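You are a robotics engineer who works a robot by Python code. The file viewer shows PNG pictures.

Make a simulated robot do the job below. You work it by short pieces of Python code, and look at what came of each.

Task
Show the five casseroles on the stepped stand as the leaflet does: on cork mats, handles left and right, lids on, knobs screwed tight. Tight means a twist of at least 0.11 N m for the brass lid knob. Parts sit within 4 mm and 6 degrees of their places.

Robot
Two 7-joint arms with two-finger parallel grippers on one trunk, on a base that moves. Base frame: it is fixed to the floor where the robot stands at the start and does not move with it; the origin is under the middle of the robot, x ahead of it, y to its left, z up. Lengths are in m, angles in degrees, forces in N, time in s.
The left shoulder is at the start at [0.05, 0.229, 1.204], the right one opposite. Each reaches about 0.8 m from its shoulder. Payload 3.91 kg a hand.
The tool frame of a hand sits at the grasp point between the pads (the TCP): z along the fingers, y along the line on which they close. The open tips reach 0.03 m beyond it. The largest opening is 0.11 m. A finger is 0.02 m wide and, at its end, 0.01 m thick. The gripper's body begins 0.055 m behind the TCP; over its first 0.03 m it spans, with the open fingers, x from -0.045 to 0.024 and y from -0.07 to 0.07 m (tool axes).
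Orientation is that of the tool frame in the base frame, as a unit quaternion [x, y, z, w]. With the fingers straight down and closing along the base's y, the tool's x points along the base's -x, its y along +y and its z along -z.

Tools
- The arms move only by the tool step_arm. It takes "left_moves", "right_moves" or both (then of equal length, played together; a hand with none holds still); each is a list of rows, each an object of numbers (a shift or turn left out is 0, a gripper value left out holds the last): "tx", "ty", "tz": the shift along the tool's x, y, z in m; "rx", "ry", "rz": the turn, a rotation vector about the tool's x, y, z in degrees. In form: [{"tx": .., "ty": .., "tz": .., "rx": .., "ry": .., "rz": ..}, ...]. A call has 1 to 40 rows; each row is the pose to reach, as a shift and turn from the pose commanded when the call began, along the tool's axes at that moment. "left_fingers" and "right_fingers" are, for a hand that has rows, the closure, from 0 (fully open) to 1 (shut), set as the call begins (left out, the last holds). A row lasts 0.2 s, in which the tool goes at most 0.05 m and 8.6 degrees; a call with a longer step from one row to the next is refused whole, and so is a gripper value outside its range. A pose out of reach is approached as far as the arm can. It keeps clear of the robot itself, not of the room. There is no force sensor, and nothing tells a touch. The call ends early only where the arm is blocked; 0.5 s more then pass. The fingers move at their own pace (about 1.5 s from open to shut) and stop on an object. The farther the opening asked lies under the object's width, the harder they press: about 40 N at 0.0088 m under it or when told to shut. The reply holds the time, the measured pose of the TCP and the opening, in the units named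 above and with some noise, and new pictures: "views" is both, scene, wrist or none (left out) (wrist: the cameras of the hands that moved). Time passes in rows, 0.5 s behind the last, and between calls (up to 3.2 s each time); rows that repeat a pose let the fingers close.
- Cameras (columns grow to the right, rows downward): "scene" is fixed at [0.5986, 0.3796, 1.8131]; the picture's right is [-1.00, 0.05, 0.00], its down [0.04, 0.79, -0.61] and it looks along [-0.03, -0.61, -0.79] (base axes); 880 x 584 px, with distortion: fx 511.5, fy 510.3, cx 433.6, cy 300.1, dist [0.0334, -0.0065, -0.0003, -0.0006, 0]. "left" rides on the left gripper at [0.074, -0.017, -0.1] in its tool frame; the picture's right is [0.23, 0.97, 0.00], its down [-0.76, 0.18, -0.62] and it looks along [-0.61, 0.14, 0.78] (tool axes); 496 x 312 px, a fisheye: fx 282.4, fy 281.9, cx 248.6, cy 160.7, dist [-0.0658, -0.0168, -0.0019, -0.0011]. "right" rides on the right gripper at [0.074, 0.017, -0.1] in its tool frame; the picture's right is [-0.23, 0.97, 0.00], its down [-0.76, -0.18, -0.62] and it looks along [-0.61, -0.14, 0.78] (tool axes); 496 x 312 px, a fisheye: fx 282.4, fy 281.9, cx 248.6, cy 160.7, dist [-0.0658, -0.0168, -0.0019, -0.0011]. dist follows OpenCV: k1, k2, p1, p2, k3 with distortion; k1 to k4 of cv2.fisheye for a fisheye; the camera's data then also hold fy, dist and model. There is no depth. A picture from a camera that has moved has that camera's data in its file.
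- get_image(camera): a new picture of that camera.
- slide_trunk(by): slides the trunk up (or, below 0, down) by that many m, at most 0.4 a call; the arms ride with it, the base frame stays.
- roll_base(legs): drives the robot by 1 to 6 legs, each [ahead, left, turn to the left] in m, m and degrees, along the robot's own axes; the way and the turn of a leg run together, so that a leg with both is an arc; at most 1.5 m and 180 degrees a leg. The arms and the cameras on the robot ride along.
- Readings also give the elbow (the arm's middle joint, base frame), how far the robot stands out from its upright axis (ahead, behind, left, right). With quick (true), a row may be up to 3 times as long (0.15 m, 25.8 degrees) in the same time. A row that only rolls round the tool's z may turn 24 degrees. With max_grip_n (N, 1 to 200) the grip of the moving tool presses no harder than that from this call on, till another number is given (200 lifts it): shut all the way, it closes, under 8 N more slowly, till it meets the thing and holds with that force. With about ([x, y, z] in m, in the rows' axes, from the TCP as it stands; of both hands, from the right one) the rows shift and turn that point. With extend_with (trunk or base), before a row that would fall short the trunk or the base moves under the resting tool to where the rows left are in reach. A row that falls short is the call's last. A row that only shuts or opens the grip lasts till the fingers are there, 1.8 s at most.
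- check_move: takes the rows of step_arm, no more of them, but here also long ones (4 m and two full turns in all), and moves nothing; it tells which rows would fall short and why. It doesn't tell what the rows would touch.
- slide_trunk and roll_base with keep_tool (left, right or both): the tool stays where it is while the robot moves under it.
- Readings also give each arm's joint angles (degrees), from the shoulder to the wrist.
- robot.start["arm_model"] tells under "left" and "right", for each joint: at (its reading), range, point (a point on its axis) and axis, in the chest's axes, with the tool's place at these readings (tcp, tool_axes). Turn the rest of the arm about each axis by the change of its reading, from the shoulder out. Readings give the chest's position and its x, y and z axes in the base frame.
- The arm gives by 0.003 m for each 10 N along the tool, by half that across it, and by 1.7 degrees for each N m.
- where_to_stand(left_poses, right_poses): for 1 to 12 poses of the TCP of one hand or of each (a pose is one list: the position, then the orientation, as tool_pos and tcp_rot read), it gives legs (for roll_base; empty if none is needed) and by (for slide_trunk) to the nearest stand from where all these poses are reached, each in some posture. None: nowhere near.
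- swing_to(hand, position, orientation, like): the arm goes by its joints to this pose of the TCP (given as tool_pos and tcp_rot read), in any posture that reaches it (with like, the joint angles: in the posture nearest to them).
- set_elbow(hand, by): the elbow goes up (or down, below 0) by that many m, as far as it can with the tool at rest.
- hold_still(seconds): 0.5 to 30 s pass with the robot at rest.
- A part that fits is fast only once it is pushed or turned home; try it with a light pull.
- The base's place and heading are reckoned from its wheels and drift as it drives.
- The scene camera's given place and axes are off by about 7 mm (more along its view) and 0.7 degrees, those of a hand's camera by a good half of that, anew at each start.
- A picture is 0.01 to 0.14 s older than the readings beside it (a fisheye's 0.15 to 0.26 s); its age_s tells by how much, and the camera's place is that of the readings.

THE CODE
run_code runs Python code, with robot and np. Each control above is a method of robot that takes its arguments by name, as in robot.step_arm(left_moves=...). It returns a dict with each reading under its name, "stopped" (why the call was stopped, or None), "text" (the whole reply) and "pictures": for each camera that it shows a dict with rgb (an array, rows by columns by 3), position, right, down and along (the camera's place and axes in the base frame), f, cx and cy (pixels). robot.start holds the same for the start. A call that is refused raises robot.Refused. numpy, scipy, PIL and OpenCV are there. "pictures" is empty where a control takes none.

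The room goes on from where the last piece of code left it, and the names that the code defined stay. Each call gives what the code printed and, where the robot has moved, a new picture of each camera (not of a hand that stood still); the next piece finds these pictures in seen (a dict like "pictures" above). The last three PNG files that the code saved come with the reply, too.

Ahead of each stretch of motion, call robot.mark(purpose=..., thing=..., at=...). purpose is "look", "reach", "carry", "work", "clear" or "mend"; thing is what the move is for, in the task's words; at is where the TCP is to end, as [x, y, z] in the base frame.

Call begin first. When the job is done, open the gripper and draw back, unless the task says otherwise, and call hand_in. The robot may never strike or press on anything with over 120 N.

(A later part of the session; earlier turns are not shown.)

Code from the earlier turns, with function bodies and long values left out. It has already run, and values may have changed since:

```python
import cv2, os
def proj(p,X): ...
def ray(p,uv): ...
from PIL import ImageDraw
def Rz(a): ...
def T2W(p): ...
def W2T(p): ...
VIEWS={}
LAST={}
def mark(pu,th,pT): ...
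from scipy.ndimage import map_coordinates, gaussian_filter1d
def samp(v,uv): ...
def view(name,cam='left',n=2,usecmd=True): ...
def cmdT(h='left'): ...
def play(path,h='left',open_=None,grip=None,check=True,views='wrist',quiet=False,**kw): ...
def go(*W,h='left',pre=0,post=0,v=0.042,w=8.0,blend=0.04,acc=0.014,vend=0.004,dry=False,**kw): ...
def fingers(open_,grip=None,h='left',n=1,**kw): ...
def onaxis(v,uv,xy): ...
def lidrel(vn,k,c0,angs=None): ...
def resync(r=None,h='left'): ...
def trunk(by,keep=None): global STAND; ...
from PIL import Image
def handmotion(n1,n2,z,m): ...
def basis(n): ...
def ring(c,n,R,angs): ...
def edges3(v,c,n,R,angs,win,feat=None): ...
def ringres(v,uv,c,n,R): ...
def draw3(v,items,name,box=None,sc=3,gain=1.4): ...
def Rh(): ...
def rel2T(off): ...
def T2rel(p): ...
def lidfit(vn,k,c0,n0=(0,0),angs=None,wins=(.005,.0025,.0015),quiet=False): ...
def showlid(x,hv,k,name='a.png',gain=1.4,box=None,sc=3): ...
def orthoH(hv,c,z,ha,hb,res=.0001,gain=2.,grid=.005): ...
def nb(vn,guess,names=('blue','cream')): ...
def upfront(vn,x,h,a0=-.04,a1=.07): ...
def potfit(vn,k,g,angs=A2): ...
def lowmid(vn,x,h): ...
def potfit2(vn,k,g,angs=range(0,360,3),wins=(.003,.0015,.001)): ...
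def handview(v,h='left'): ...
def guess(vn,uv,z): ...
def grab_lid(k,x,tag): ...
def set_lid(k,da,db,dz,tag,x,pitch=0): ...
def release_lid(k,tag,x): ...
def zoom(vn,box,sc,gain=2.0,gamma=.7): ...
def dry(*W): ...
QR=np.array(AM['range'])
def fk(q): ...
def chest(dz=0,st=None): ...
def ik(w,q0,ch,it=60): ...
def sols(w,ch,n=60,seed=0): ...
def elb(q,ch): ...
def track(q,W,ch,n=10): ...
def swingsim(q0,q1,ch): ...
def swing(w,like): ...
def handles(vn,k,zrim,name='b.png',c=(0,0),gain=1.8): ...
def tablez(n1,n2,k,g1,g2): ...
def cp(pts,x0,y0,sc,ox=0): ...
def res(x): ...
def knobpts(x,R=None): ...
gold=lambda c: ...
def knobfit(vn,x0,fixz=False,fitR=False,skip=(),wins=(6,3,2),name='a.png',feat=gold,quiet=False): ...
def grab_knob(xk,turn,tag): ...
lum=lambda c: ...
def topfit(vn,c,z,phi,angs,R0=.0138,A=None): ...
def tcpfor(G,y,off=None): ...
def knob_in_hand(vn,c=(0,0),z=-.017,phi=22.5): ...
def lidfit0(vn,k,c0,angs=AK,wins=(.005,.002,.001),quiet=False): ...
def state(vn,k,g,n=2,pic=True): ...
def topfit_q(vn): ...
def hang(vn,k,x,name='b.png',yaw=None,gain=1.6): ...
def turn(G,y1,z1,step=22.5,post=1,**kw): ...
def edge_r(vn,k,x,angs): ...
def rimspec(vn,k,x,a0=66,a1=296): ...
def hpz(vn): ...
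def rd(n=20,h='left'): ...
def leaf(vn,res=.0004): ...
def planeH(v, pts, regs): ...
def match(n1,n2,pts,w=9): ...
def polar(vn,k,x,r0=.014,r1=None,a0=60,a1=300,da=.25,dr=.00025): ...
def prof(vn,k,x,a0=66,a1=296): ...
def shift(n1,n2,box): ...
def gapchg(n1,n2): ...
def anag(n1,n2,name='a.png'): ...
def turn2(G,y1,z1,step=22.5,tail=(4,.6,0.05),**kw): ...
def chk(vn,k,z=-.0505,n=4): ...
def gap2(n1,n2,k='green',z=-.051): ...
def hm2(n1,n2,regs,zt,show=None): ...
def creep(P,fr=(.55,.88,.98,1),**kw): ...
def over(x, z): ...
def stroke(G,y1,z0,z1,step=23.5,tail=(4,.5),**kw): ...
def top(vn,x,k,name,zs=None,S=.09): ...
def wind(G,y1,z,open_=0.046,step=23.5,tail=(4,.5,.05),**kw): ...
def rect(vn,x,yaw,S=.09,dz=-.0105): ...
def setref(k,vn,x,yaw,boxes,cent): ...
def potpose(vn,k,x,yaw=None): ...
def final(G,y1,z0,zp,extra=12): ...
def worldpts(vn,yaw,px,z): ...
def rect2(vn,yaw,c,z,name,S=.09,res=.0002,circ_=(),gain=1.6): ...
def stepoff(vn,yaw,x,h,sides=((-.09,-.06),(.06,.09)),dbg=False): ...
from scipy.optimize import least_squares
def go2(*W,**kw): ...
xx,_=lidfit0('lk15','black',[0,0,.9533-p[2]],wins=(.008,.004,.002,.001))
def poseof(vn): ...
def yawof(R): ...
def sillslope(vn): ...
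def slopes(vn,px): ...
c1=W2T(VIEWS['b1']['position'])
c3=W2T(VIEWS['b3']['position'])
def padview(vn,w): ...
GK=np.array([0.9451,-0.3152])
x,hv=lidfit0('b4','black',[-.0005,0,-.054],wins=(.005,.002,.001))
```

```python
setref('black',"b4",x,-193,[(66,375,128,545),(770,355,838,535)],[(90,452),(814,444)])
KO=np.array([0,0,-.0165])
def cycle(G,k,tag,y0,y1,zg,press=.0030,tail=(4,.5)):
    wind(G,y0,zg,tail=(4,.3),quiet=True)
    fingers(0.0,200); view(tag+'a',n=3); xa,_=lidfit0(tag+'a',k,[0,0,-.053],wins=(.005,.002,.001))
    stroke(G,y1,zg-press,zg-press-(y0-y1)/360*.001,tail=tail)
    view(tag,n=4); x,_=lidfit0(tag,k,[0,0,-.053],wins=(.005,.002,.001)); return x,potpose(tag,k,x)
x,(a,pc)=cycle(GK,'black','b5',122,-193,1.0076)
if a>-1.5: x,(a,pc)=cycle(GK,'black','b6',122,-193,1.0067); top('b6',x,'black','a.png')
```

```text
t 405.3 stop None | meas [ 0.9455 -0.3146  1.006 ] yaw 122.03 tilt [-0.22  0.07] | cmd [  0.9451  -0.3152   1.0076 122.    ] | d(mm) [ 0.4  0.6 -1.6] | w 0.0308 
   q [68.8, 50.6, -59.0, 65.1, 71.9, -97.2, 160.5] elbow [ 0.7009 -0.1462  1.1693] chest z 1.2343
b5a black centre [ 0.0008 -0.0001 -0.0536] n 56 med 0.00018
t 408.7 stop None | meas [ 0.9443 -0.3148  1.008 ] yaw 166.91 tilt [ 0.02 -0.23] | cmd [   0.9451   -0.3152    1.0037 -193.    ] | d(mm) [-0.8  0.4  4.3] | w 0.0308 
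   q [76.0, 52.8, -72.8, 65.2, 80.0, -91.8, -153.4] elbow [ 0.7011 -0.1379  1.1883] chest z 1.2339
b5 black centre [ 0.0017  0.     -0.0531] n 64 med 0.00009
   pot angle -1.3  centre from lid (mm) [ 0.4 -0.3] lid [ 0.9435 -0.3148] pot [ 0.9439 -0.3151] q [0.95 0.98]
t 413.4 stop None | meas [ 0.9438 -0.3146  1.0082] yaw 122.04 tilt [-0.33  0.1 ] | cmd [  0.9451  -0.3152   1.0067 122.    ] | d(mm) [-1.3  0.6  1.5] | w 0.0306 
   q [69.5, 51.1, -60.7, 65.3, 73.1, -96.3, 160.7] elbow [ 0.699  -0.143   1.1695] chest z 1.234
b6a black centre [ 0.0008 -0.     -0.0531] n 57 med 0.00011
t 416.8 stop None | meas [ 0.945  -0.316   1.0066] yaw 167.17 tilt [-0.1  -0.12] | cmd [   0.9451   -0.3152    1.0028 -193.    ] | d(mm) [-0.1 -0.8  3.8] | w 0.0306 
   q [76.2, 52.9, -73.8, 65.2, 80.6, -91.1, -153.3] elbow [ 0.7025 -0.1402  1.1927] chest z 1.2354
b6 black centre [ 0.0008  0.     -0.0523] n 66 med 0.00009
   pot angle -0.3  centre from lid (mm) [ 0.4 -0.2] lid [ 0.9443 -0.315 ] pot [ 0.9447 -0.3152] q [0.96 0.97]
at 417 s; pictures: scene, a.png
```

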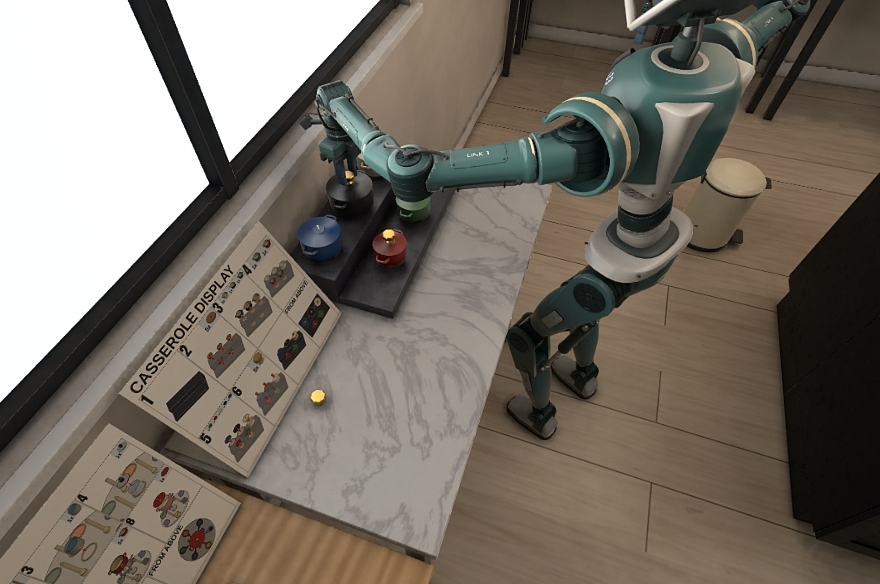

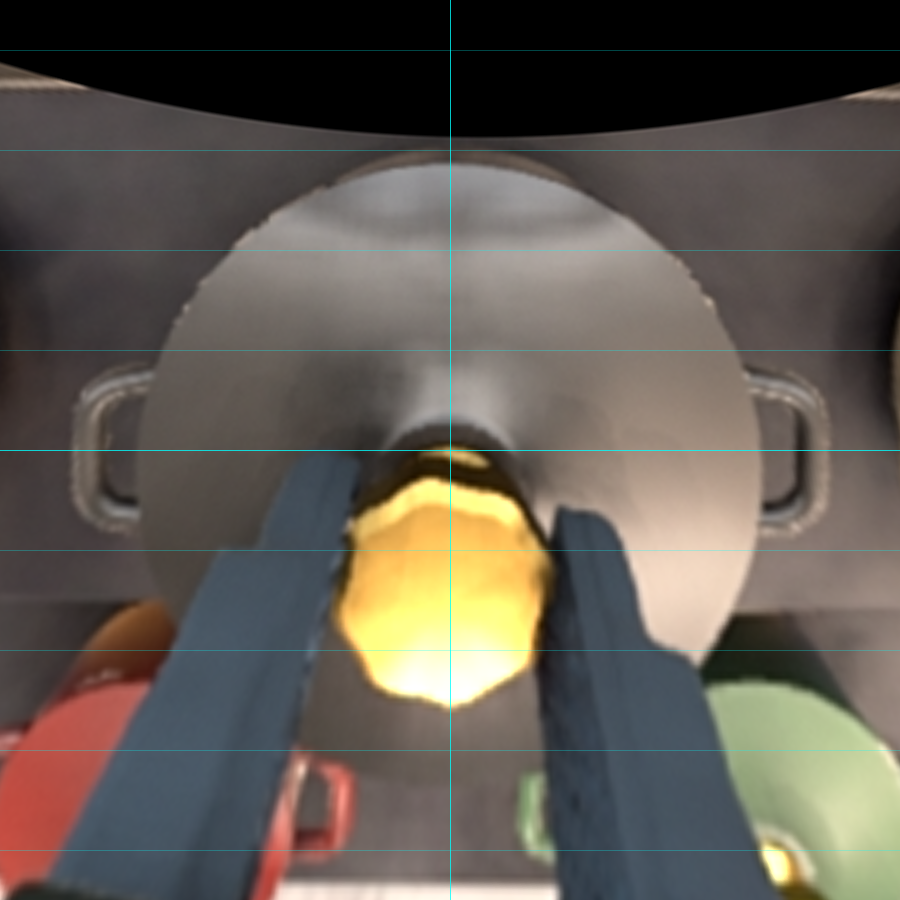

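```python
x,(a,pc)=cycle(GK,'black','b7',122,-193,1.0059,tail=(4,))
wind(GK,32,1.0050,tail=(4,.3),quiet=True); fingers(0.0,200)
def runto(G,y1,z0,zp):
    c=cmdT(); D=c[3]-y1; n=int(np.ceil((D-6-14)/23.5)); ang=[6.]+[6+(D-20)*i/n for i in range(1,n+1)]
    pth=[np.r_[tcpfor(G,c[3]-a),z0,c[3]-a,0] for a in ang]
    for f,a in [(.5,5),(.9,1.2),(1,.15),(1,0)]: pth.append(np.r_[tcpfor(G,y1+a),z0+(zp-z0)*f,y1+a,0])
    return play(np.array(pth))
def nudge(G,d,zp):
    c=cmdT(); return play(np.array([np.r_[G,zp,c[3]-d*f,0] for f in (.55,.92,.99,1)]))
def edgeang(vn,x,yaw,h,a0=-.07,bs=np.arange(-.13,.131,.004),sign=0):
    hv=handview(VIEWS[vn]); Rw=Rz(np.radians(-yaw)); z=x[2]-h; es=[]
    for b in bs:
        dr=np.linspace(-.007,.007,141); Pw=np.c_[a0+dr,np.full(141,b),np.zeros(141)]; uv=proj(hv,T2W(Pw@Rw.T+np.r_[x[:2],z])); col=samp(hv,uv)
        if np.isnan(col).any(): continue
        g=abs(gaussian_filter1d(col.mean(1),7,order=1,mode='nearest')); i=np.argmax(g[8:-8])+8; es.append((b,a0+dr[i]))
    es=np.array(es); o=least_squares(lambda p:es[:,1]-p[0]-p[1]*es[:,0],[np.median(es[:,1]),0],loss='cauchy',f_scale=.0003,x_scale=[.001,.01]); return -np.degrees(o.x[1]),o.x[0],(abs(o.fun)<.0005).sum()
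runto(GK,32-165,1.0020,0.9985)
view('b8',n=6); x,hv=lidfit0('b8','black',[0,0,-.051],wins=(.005,.002,.001)); top('b8',x,'black','a.png'); rd(1); potpose('b8','black',x)
```

```text
t 421.5 stop None | meas [ 0.9452 -0.3164  1.0068] yaw 122.20 tilt [0.03 0.11] | cmd [  0.9451  -0.3152   1.0059 122.    ] | d(mm) [ 0.1 -1.2  0.9] | w 0.0308 
   q [69.3, 51.1, -60.3, 65.5, 72.7, -96.4, 161.0] elbow [ 0.7022 -0.1436  1.1694] chest z 1.2325
b7a black centre [ 0.0011  0.0002 -0.0524] n 62 med 0.00011
t 425.1 stop None | meas [ 0.9455 -0.315   1.0054] yaw 167.06 tilt [0.22 0.13] | cmd [   0.9451   -0.3152    1.002  -193.    ] | d(mm) [0.4 0.2 3.4] | w 0.0308 
   q [77.2, 53.0, -75.3, 65.3, 81.1, -90.8, -153.0] elbow [ 0.704  -0.1379  1.1956] chest z 1.2337
b7 black centre [ 0.0012  0.0002 -0.0515] n 65 med 0.00009
   pot angle -0.3  centre from lid (mm) [ 0.4 -0.4] lid [ 0.9439 -0.3152] pot [ 0.9443 -0.3156] q [0.94 0.96]
t 428.8 stop None | meas [ 0.9458 -0.3148  1.0055] yaw 32.11 tilt [-0.06  0.36] | cmd [ 0.9451 -0.3152  1.005  32.    ] | d(mm) [0.7 0.4 0.5] | w 0.0307 
   q [72.6, 52.1, -66.9, 65.6, 76.3, -94.0, 71.6] elbow [ 0.7013 -0.1408  1.1824] chest z 1.2339
t 431.5 stop None | meas [ 0.9435 -0.3155  1.0045] yaw -133.07 tilt [ 0.48 -0.08] | cmd [   0.9451   -0.3152    0.9985 -133.    ] | d(mm) [-1.6 -0.3  6. ] | w 0.0307 
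   q [75.2, 52.8, -72.0, 65.6, 79.3, -91.6, -93.0] elbow [ 0.7052 -0.1393  1.1864] chest z 1.2343
b8 black centre [ 0.0009 -0.0001 -0.0513] n 61 med 0.00011
   rd: d(mm,deg) [-2.08 -1.16  5.91  0.25] sd [0. 0. 0. 0.]
   pot angle -0.9  centre from lid (mm) [-0.7 -0.4] lid [ 0.9444 -0.3158] pot [ 0.9437 -0.3162] q [0.28 0.28]
at 431 s; pictures: scene, left, a.png
```

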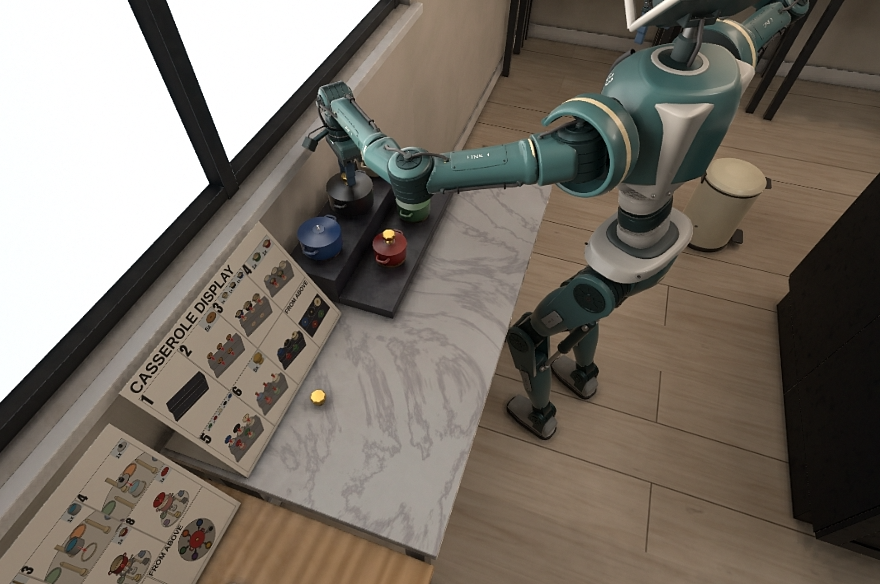

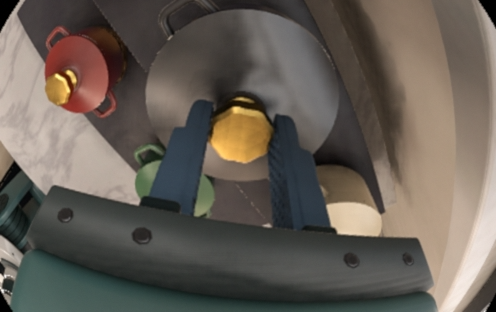

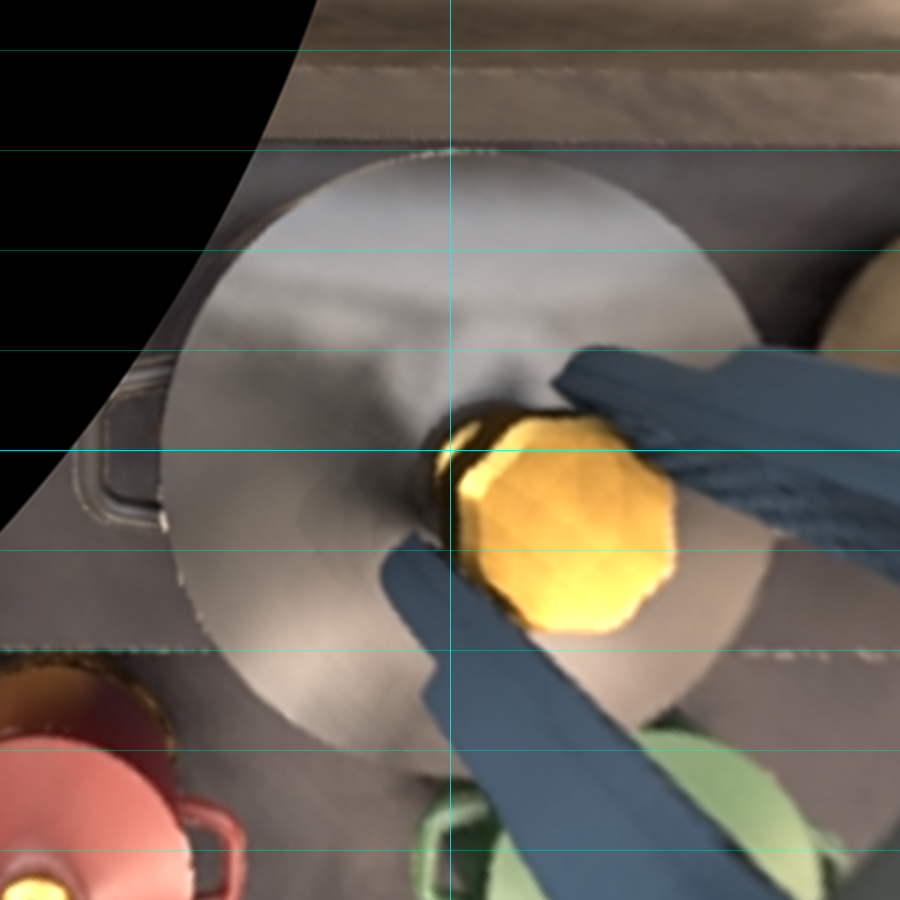

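```python
def lagpic(vn,k,x,h,yaw=None):
    yaw=cmdT()[3] if yaw is None else yaw
    e1=edgeang(vn,x,yaw,h,.07); e2=edgeang(vn,x,yaw,h,-.07); print('   picture turned by (back, front edge): %.2f n%d | %.2f n%d'%(e1[0],e1[2],e2[0],e2[2]),'edges at',np.round([e1[1],e2[1]],4))
def hshift(n1,y1,x1,n2,y2,x2,box):
    a=rect(n1,x1,y1); b=rect(n2,x2,y2); x0,y0_,x1_,y1_=box
    s=cv2.matchTemplate(b[y0_-45:y1_+45,x0-15:x1_+15],a[y0_:y1_,x0:x1_],cv2.TM_CCOEFF_NORMED); j,i=np.unravel_index(s.argmax(),s.shape); print('   handle shift px',(i-15,j-45),'q %.2f'%s.max()); return j-45
xb8=x.copy(); lagpic('b8','black',x,.0683)
for i,vn in enumerate(['b9','b10']):
    nudge(GK,8,0.9985); view(vn,n=6); x,hv=lidfit0(vn,'black',[0,0,-.051],wins=(.005,.002,.001),quiet=True); d=rd(1)[0]; lagpic(vn,'black',x,.0683); s=hshift('b8',-133,xb8,vn,cmdT()[3],x,(76,465,158,540))
    if s<-8 or d[3]>.55: break
top(vn,x,'black','a.png')
```

```text
picture turned by (back, front edge): -0.74 n30 | 0.18 n24 edges at [ 0.0701 -0.0696]
t 432.4 stop None | meas [ 0.9437 -0.3155  1.0045] yaw -140.51 tilt [ 0.22 -0.14] | cmd [   0.9451   -0.3152    0.9985 -141.    ] | d(mm) [-1.4 -0.3  6. ] | w 0.0307 
   q [75.2, 52.7, -72.0, 65.5, 79.3, -91.6, -100.7] elbow [ 0.7052 -0.1393  1.1864] chest z 1.2342
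   rd: d(mm,deg) [ 0.12 -1.36  6.46  0.51] sd [0. 0. 0. 0.]
   picture turned by (back, front edge): -0.65 n27 | -0.04 n26 edges at [ 0.0703 -0.0698]
   handle shift px (np.int64(-3), np.int64(-3)) q 0.90
t 433.8 stop None | meas [ 0.9438 -0.3153  1.0044] yaw -148.58 tilt [ 0.21 -0.41] | cmd [   0.9451   -0.3152    0.9985 -149.    ] | d(mm) [-1.3 -0.1  5.9] | w 0.0307 
   q [75.2, 52.8, -71.9, 65.3, 79.5, -91.6, -108.9] elbow [ 0.7052 -0.1393  1.1864] chest z 1.2342
   rd: d(mm,deg) [-1.17 -1.05  6.32  0.38] sd [0. 0. 0. 0.]
   picture turned by (back, front edge): -0.59 n35 | 0.33 n20 edges at [ 0.07   -0.0692]
   handle shift px (np.int64(-3), np.int64(-9)) q 0.86
at 434 s; pictures: scene, left, a.png
```

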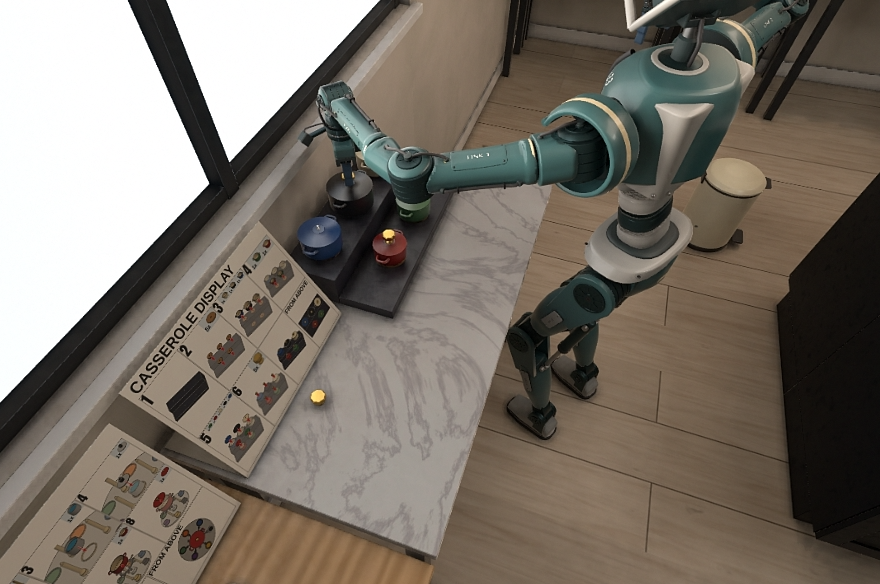

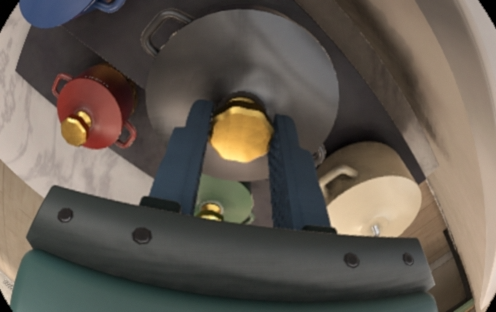

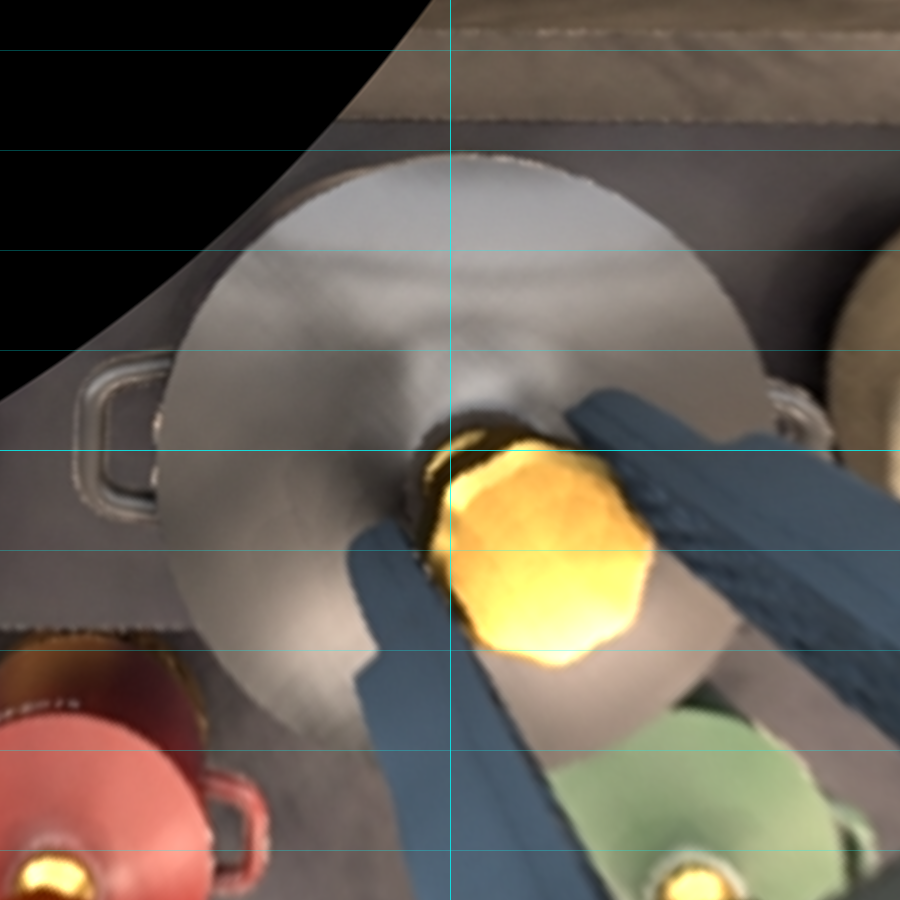

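```python
mark('clear','brass lid knob on the black lid',np.r_[GK,1.045])
c=cmdT(); play(np.array([np.r_[GK,z,c[3],0] for z in (1.0015,1.0042,1.0046,1.0047)]),open_=0.056)
view('b11',n=8); x,hv=lidfit0('b11','black',[0,0,-.051],wins=(.005,.002,.001)); rd(1); lagpic('b11','black',x,.0683); top('b11',x,'black','a.png'); anag('b10','b11','b.png')
```

```text
t 434.6 stop None | meas [ 0.9449 -0.3148  1.0017] yaw -149.16 tilt [0.05 0.15] | cmd [   0.9451   -0.3152    1.0047 -149.    ] | d(mm) [-0.2  0.4 -3. ] | w 0.0556 
   q [75.2, 52.7, -72.0, 65.6, 79.2, -91.9, -109.1] elbow [ 0.7052 -0.1393  1.1864] chest z 1.2342
b11 black centre [ 0.0007  0.0011 -0.0498] n 60 med 0.00011
   rd: d(mm,deg) [-0.37 -1.2   0.32 -0.06] sd [0. 0. 0. 0.]
   picture turned by (back, front edge): 0.06 n34 | 0.09 n20 edges at [ 0.0701 -0.0701]
at 435 s; pictures: scene, left, a.png, b.png
```

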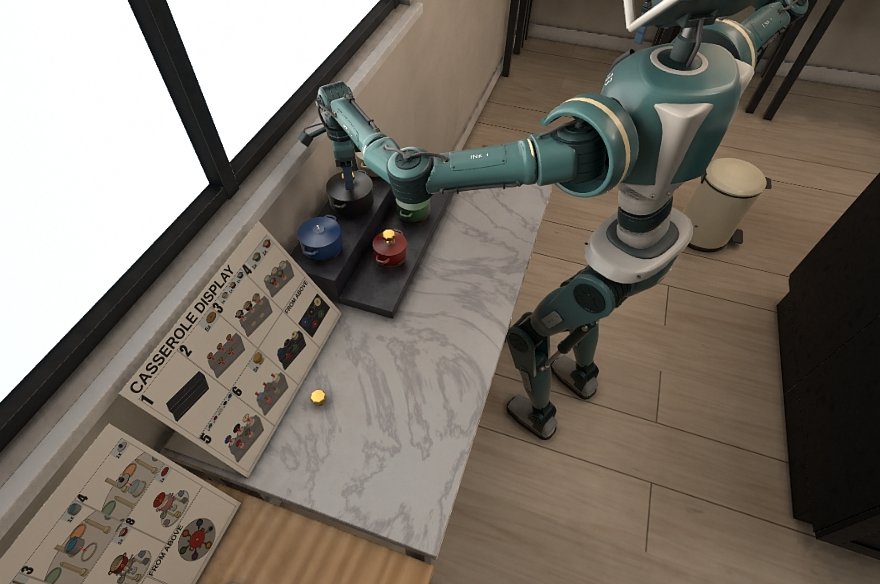

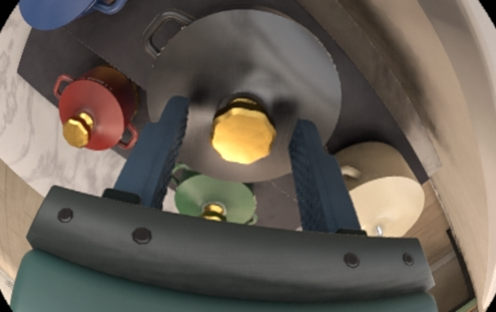

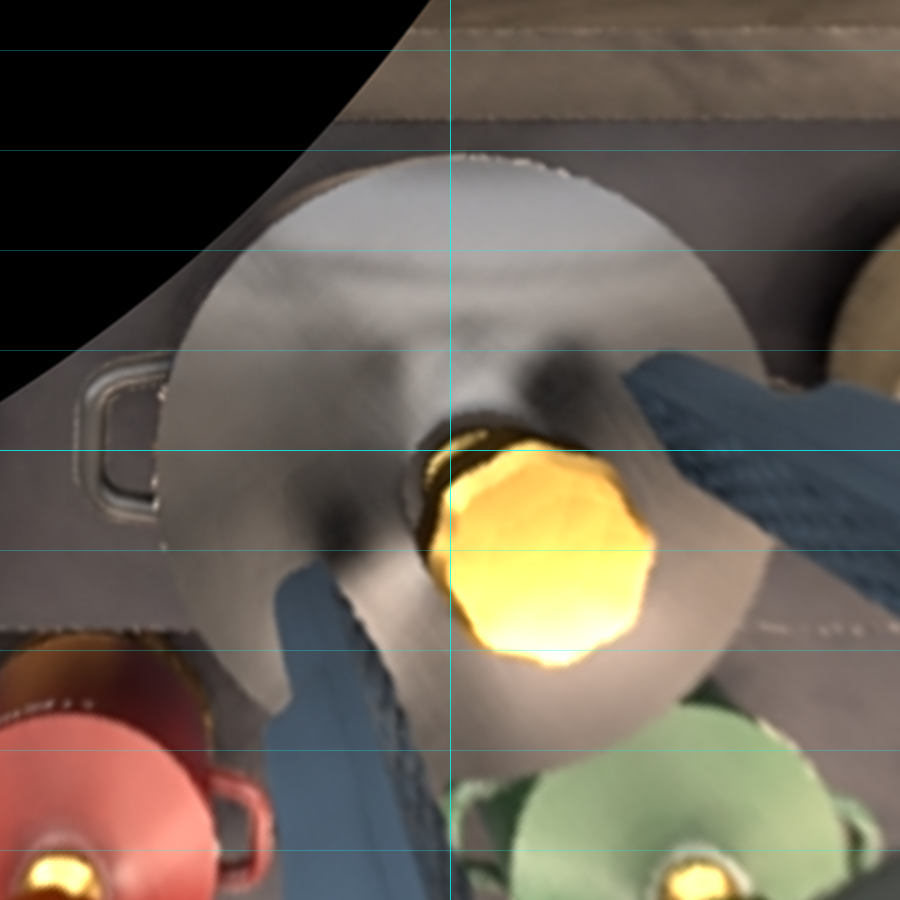

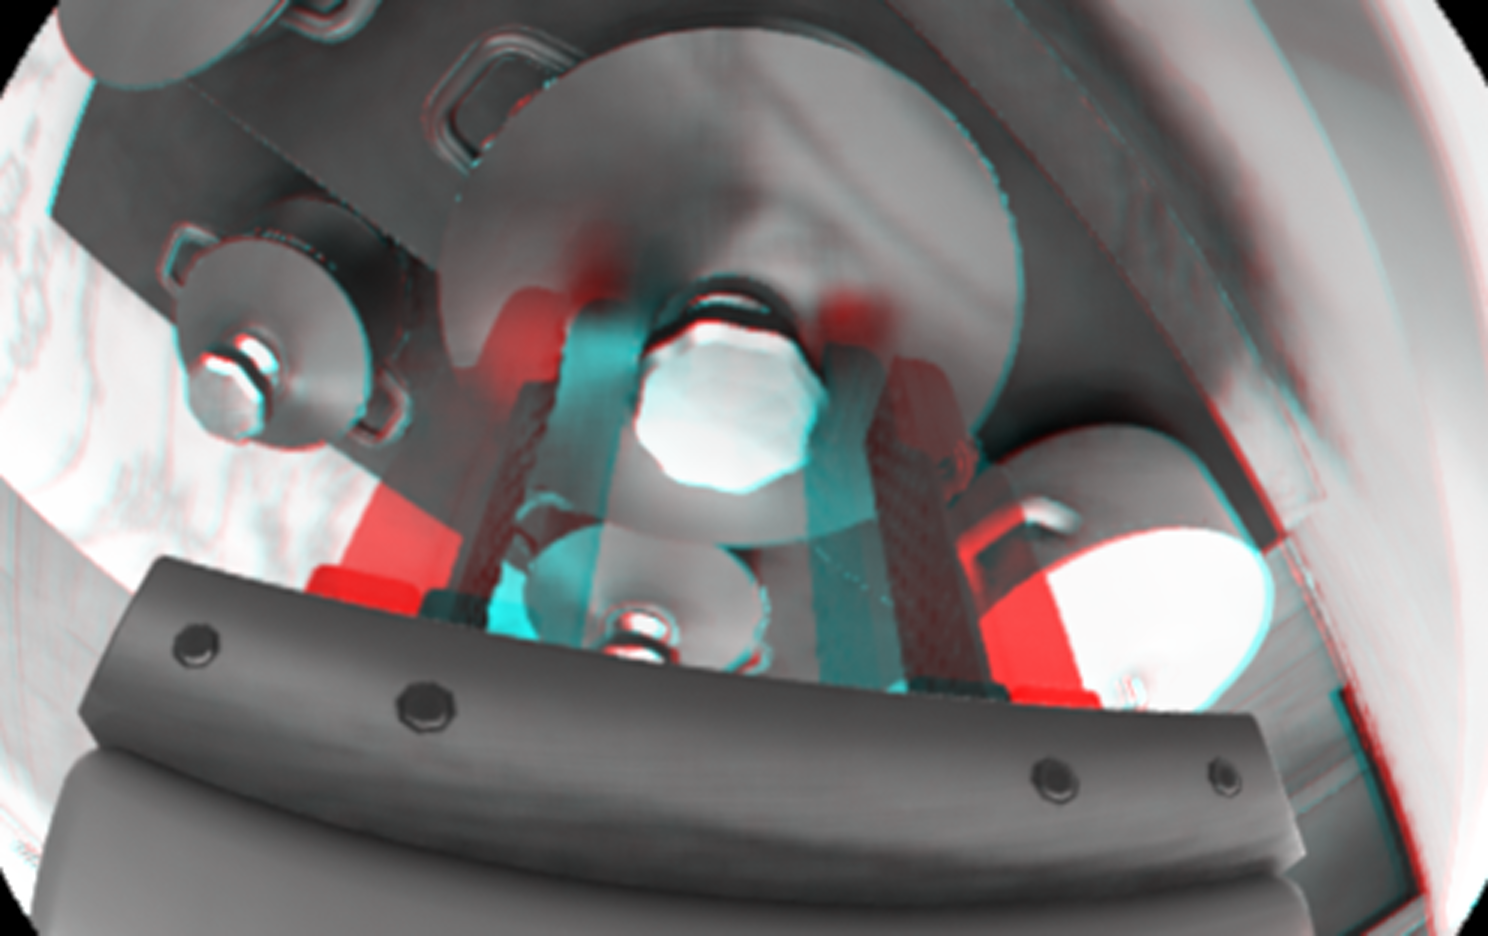

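```python
K4=np.array([0.868,-0.619])
for vn in ['g12','g17','g21','g28','g13','g22','g30']:
    p,yy=poseof(vn); q=Rz(np.radians(-yy))@np.r_[K4-p[:2],.8224-p[2]]
    try:
        xk,_=knobfit(vn,[q[0],q[1],q[2],0],fixz=True,quiet=True,name='a.png' if vn=='g28' else None,wins=(4,2,1.5)); w=p[:2]+(Rz(np.radians(yy))@np.r_[xk[:2],0])[:2]; print(vn,np.round(w,4),'corner dir %.1f'%((xk[3]+yy)%45))
    except Exception as e: print(vn,e)
```

```text
g12 [ 0.8665 -0.6189] corner dir 27.1
g17 [ 0.8687 -0.6198] corner dir 27.3
g21 [ 0.8684 -0.6195] corner dir 27.3
g28 [ 0.8673 -0.6183] corner dir 27.2
g13 [ 0.8716 -0.627 ] corner dir 8.2
g22 [ 0.8662 -0.6266] corner dir 22.5
g30 [ 0.8641 -0.6197] corner dir 24.0
at 435 s; pictures: a.png
```

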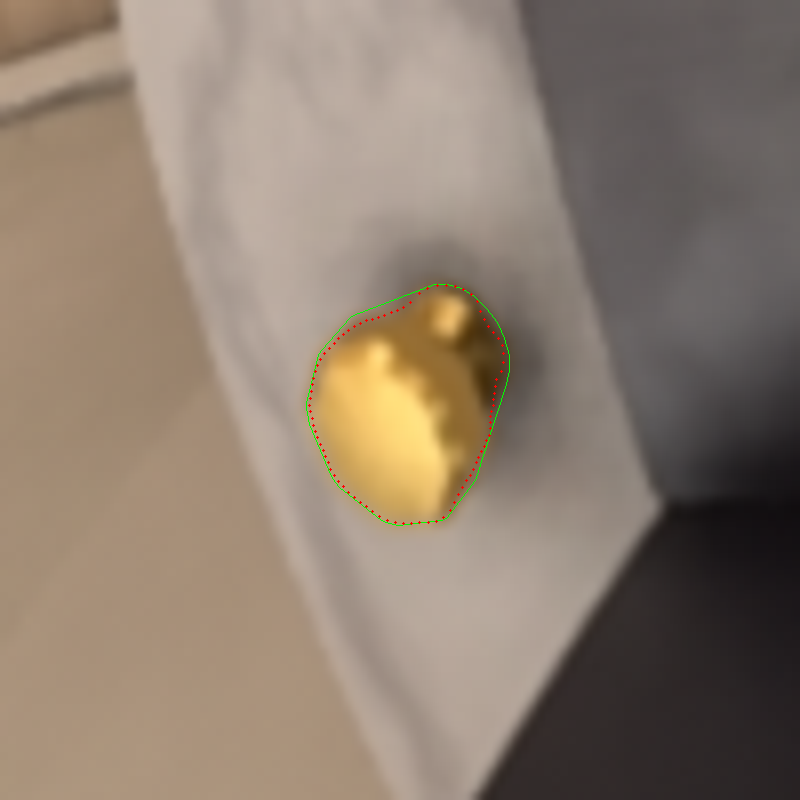

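```python
K4=np.array([0.8677,-0.6191]); K5=np.array([0.805,0.189]); GC_=np.array([0.946,-0.4797]); GB=np.array([0.9485,-0.148])
q0=np.array(LAST['r']['left_joint angles'])
for dz in (-.03,-.05,-.07,-.09):
    chz=chest(dz); q=track(q0,[np.r_[GK,1.005,-149],np.r_[GK,1.05,-145],np.r_[0.89,-0.57,1.05,-90]],chest(0))
    out=[]
    for W_ in ([np.r_[0.89,-0.57,1.05+dz,-90],np.r_[K4,0.93,-85.5],np.r_[K4,0.8394,-85.5]],[np.r_[K4,0.8394,-85.5],np.r_[K4,1.0,-60],np.r_[GC_,1.04,15],np.r_[GC_,1.0,20]],[np.r_[GC_,1.0,20],np.r_[GC_,1.05,0],np.r_[0.88,-0.2,1.05,0],np.r_[0.78,0.05,1.0,0],np.r_[K5,0.8394,0]],[np.r_[K5,0.8394,0],np.r_[0.78,0.1,0.98,0],np.r_[0.85,-0.1,1.04,0],np.r_[GB,1.0,0]]):
        q=track(q,W_,chz) if q is not None else None; out.append(None if q is None else np.round(q).astype(int).tolist())
    print(dz,out)
dry(np.r_[GK,1.05,-145],np.r_[0.89,-0.57,1.05,-90],np.r_[K4,1.0,-85.5],np.r_[K4,0.93,-85.5],np.r_[K4,0.8394,-85.5])
print(LAST['r']['stands out'],LAST['r']['trunk travel left (down, up)'],QR.T)
```

```text
-0.03 [[71, -3, -75, 16, 70, -76, -38], [79, 26, -65, 45, 69, -97, 65], None, None]
-0.05 [[72, 2, -75, 25, 70, -79, -34], [81, 26, -65, 45, 69, -99, 65], [51, 81, -109, 22, 144, -66, -42], [76, 69, -67, 62, 81, -96, 21]]
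-0.07 [[73, 4, -75, 30, 70, -82, -32], [83, 25, -64, 45, 69, -101, 65], [58, 85, -108, 28, 136, -67, -38], [77, 68, -64, 62, 79, -100, 20]]
-0.09 [[74, 6, -75, 34, 70, -84, -30], [85, 25, -64, 44, 70, -103, 65], [64, 89, -106, 32, 127, -69, -35], [78, 68, -62, 62, 78, -103, 20]]
5 left hand would fall short: row 5 (row 5: the arm is stretched; short by 0.019 m and 0.0 degrees; the last pose is in reach with the trunk moved by -0.05 m; with extend_with the robot looks for a place from which the rows are in reach)
[0.606, 0.295, 0.529, 0.602] [-0.454, 0.049] [[ -66.  -23. -147.    2. -164. -115. -172.]
 [ 170.  147.  147.  144.  164.  115.  172.]]
at 435 s; pictures: scene
```

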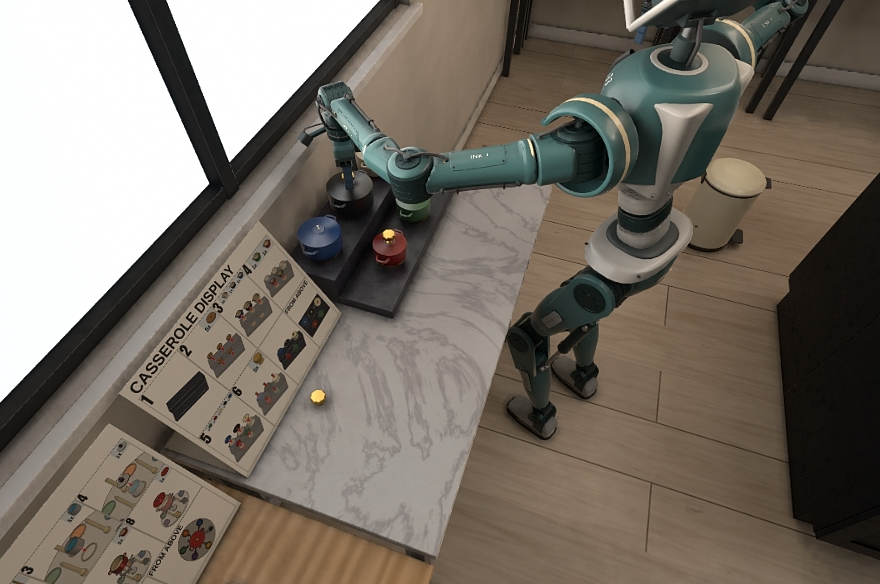

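```python
y=-85.5
mark('reach','brass lid knob',np.r_[K4,0.8394])
go(np.r_[GK,1.052,-144],np.r_[0.895,-0.52,1.05,-108],np.r_[K4,1.03,y-2],np.r_[K4,0.99,y],blend=.03)
r=trunk(-.055)
```

```text
t 437.7 stop None | meas [ 0.8674 -0.6174  0.9917] yaw -85.53 tilt [0.28 0.24] | cmd [  0.8677  -0.6191   0.99   -85.5   ] | d(mm) [-0.3  1.7  1.7] | w 0.0556 
   q [79.1, 9.2, -73.8, 41.7, 71.9, -91.5, -26.2] elbow [ 0.6975 -0.3698  1.1812] chest z 1.2341
t 438.9 stop None | meas [ 0.8671 -0.6172  0.9372] yaw -85.53 tilt [0.22 0.14] | cmd [  0.8677  -0.6191   0.935  -85.5   ] | d(mm) [-0.6  1.9  2.2] | w 0.0556 
   q [79.6, 9.2, -75.2, 41.5, 73.1, -90.9, -26.1] elbow [ 0.6983 -0.369   1.1279] chest z 1.1796
chest moved -0.05449999999999999 [-0.399, 0.104]
at 439 s; pictures: scene, right, left
```

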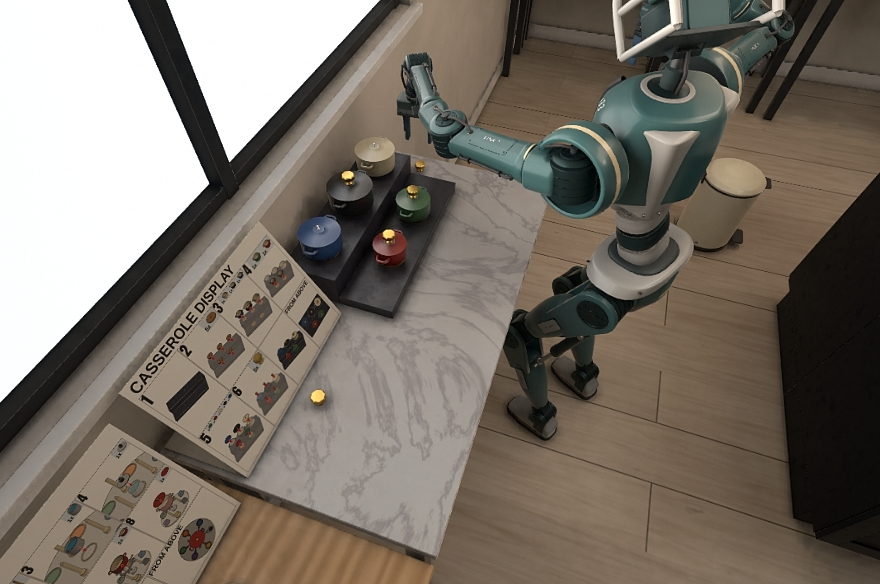

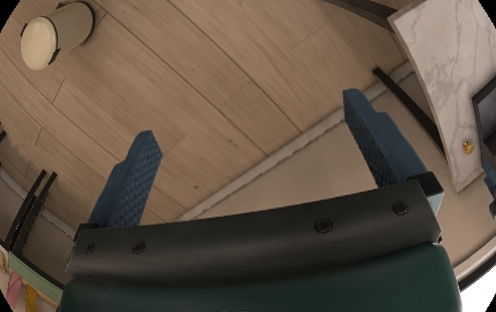

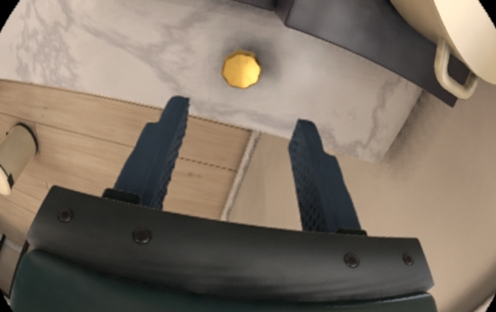

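```python
view('k4a',n=4); xk,_=knobfit('k4a',[0,0,-.1146,22.5],fixz=True,name=None); c=cmdT()
t=((xk[3]-22.5+22.5)%45-22.5); P=np.r_[(c[:2]+(Rz(np.radians(c[3]))@np.r_[xk[:2],0])[:2]),0.875,c[3]+t]; print(P)
go2(P)
view('k4b',n=4); xk,_=knobfit('k4b',[0,0,-.0526,22.5],fixz=True); xk2,_=knobfit('k4b',[0,0,-.0526,22.5],name=None); rd(1)
```

```text
k4a knob top [ 0.0017 -0.0011 -0.1146] corner dir 20.0 R 0.0163 med px 0.28
[  0.8667  -0.6209   0.875  -88.0176]
t 440.4 stop None | meas [ 0.8662 -0.6175  0.878 ] yaw -87.82 tilt [-0.04  0.16] | cmd [  0.8667  -0.6209   0.875  -88.0176] | d(mm) [-0.5  3.4  3. ] | w 0.0556 
   q [74.7, 5.9, -75.6, 34.5, 71.0, -84.7, -31.7] elbow [ 0.6874 -0.3824  1.1021] chest z 1.1795
k4b knob top [-0.0013  0.0003 -0.0526] corner dir 21.6 R 0.0163 med px 0.40
k4b knob top [ 0.      0.0002 -0.0555] corner dir 22.3 R 0.0163 med px 0.18
   rd: d(mm,deg) [0.89 0.45 3.01 0.16] sd [0. 0. 0. 0.]
at 440 s; pictures: scene, left, a.png
```

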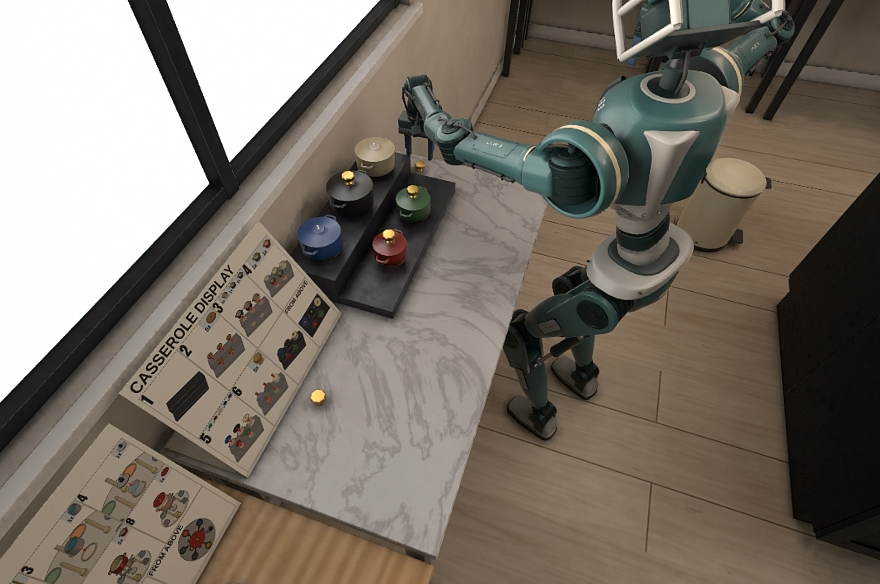

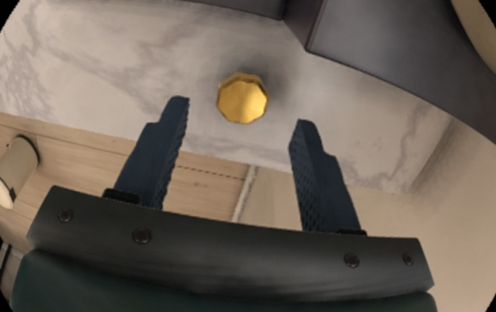

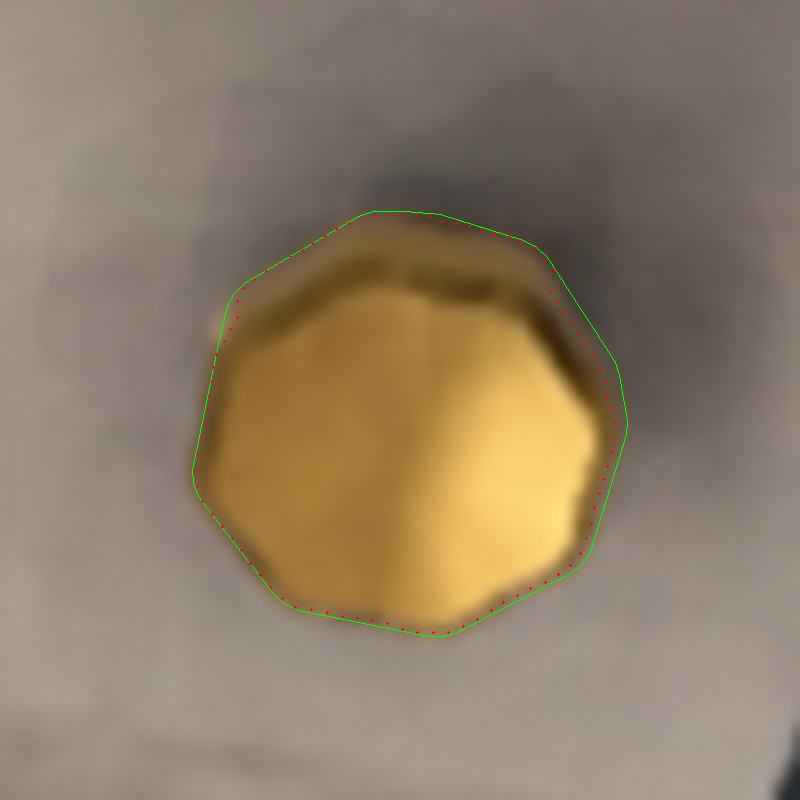

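```python
xb=grab_knob([xk2[0]-.0010,xk2[1],xk2[2]+.0005],-0.3,'k4c'); print(knob_in_hand('k4c'))
c=cmdT(); y0=20
dry(np.r_[c[:2],0.93,c[3]],np.r_[c[0]+.005,c[1]+.01,1.02,-70],np.r_[GC_,1.04,y0-5],np.r_[GC_,1.0,y0],np.r_[GC_,1.0,-80],np.r_[GC_,1.0,-195],np.r_[GC_,1.0,-80],np.r_[GC_,1.0,20],np.r_[GC_,1.0,120])
```

```text
t 441.5 stop None | meas [ 0.8668 -0.6212  0.8391] yaw -88.33 tilt [-0.1   0.06] | cmd [  0.8669  -0.62     0.837  -88.3176] | d(mm) [-0.2 -1.2  2.1] | w 0.0556 
   q [72.0, 2.3, -75.6, 26.7, 69.8, -80.2, -35.8] elbow [ 0.6712 -0.3996  1.0895] chest z 1.1796
t 442.3 stop None | meas [ 0.8667 -0.6214  0.8394] yaw -88.33 tilt [-0.1   0.06] | cmd [  0.8669  -0.62     0.837  -88.3176] | d(mm) [-0.3 -1.5  2.4] | w 0.031 
   q [72.1, 2.3, -75.5, 26.8, 69.8, -80.1, -35.7] elbow [ 0.6712 -0.3996  1.0895] chest z 1.1796
k4c knob top [-0.0022 -0.0001 -0.0159] corner dir -21.9 R 0.0163 med px 0.40
k4c c [-0.0014 -0.0011] R0 0.01492 A 0.00034 phi 21.8 med 0.00039
  knob [-0.0058 -0.0018 -0.0101]
[-0.0058 -0.0018 -0.0101 21.7918]
9 every row is in reach
at 442 s; pictures: scene, left, a.png
```

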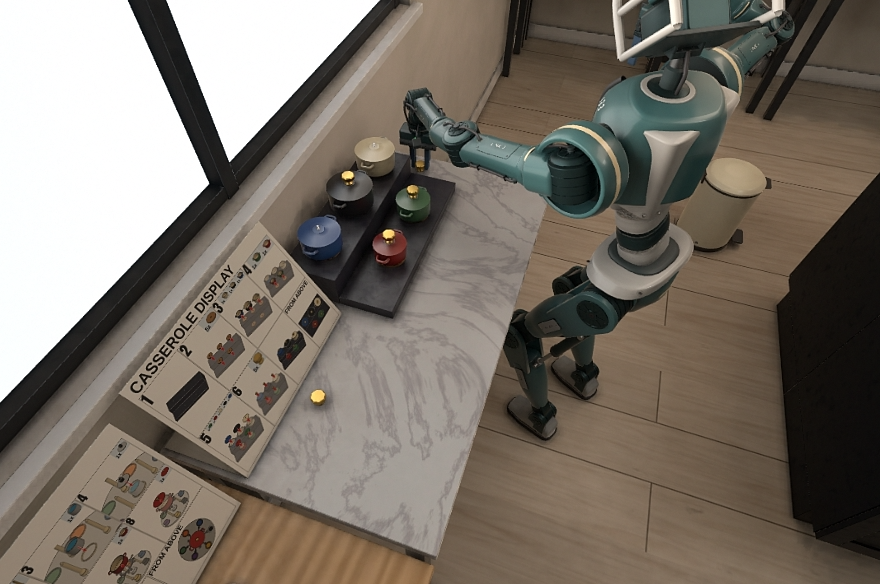

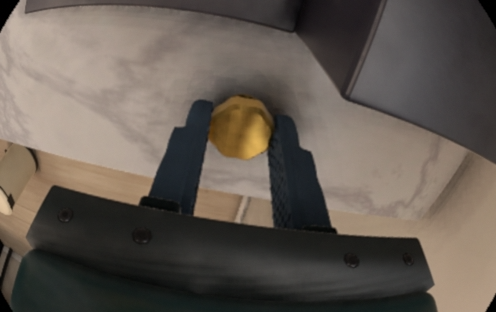

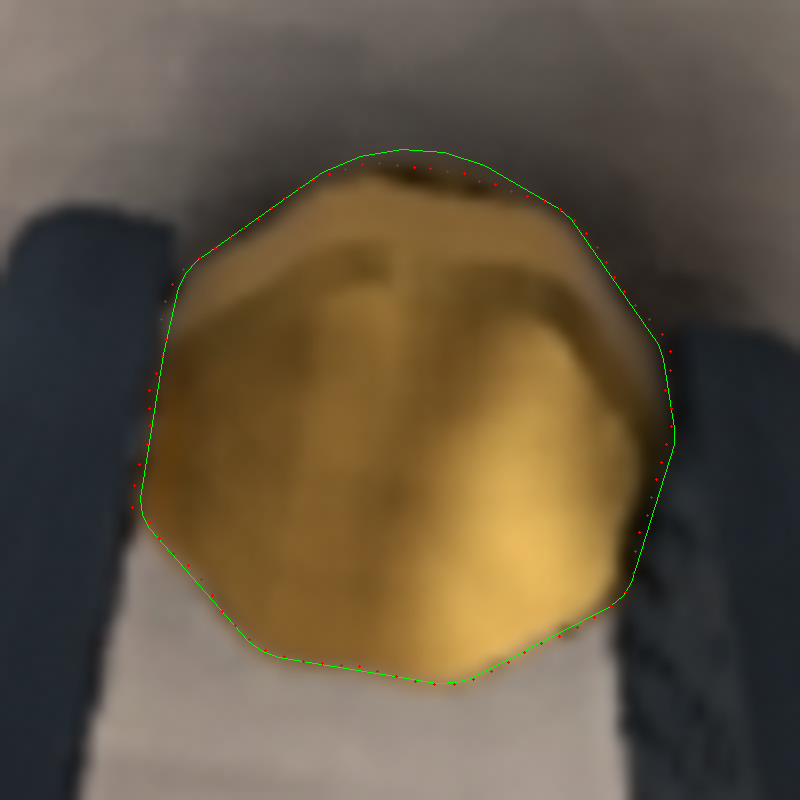

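```python
KO=np.array([-.0008,0,-.0172]); y0=20; P=np.r_[tcpfor(GC_+[-.001,0],y0),1.0175,y0]; c=cmdT()
mark('carry','brass lid knob to the cream lid',np.r_[P[:2],1.004])
go2(np.r_[c[:2],0.925,c[3]+2],np.r_[c[0]+.005,c[1]+.01,1.035,-55],np.r_[P[:2],1.042,y0-6],P)
view('c1',n=6); x,hv=lidfit0('c1','cream',[-.001,0,-.068],wins=(.007,.004,.002,.001)); showlid(x,hv,'cream',gain=1.1); print(knob_in_hand('c1')); rd(1); top('c1',x,'cream','b.png')
```

```text
t 446.8 stop None | meas [ 0.9459 -0.4776  1.0201] yaw 20.07 tilt [-0.11 -0.04] | cmd [ 0.9458 -0.4794  1.0175 20.    ] | d(mm) [0.2 1.8 2.6] | w 0.031 
   q [84.1, 26.4, -66.5, 46.1, 71.5, -101.1, 65.5] elbow [ 0.7244 -0.2794  1.1569] chest z 1.1798
c1 cream centre [ 0.0004 -0.0023 -0.0694] n 80 med 0.00009
c1 c [-0.0009  0.    ] R0 0.01402 A 0.00046 phi 24.4 med 0.00009
  knob [-0.001  0.    -0.017]
[-0.001   0.     -0.017  24.4049]
   rd: d(mm,deg) [0.65 2.54 2.97 0.05] sd [0. 0. 0. 0.]
at 447 s; pictures: scene, left, a.png, b.png
```

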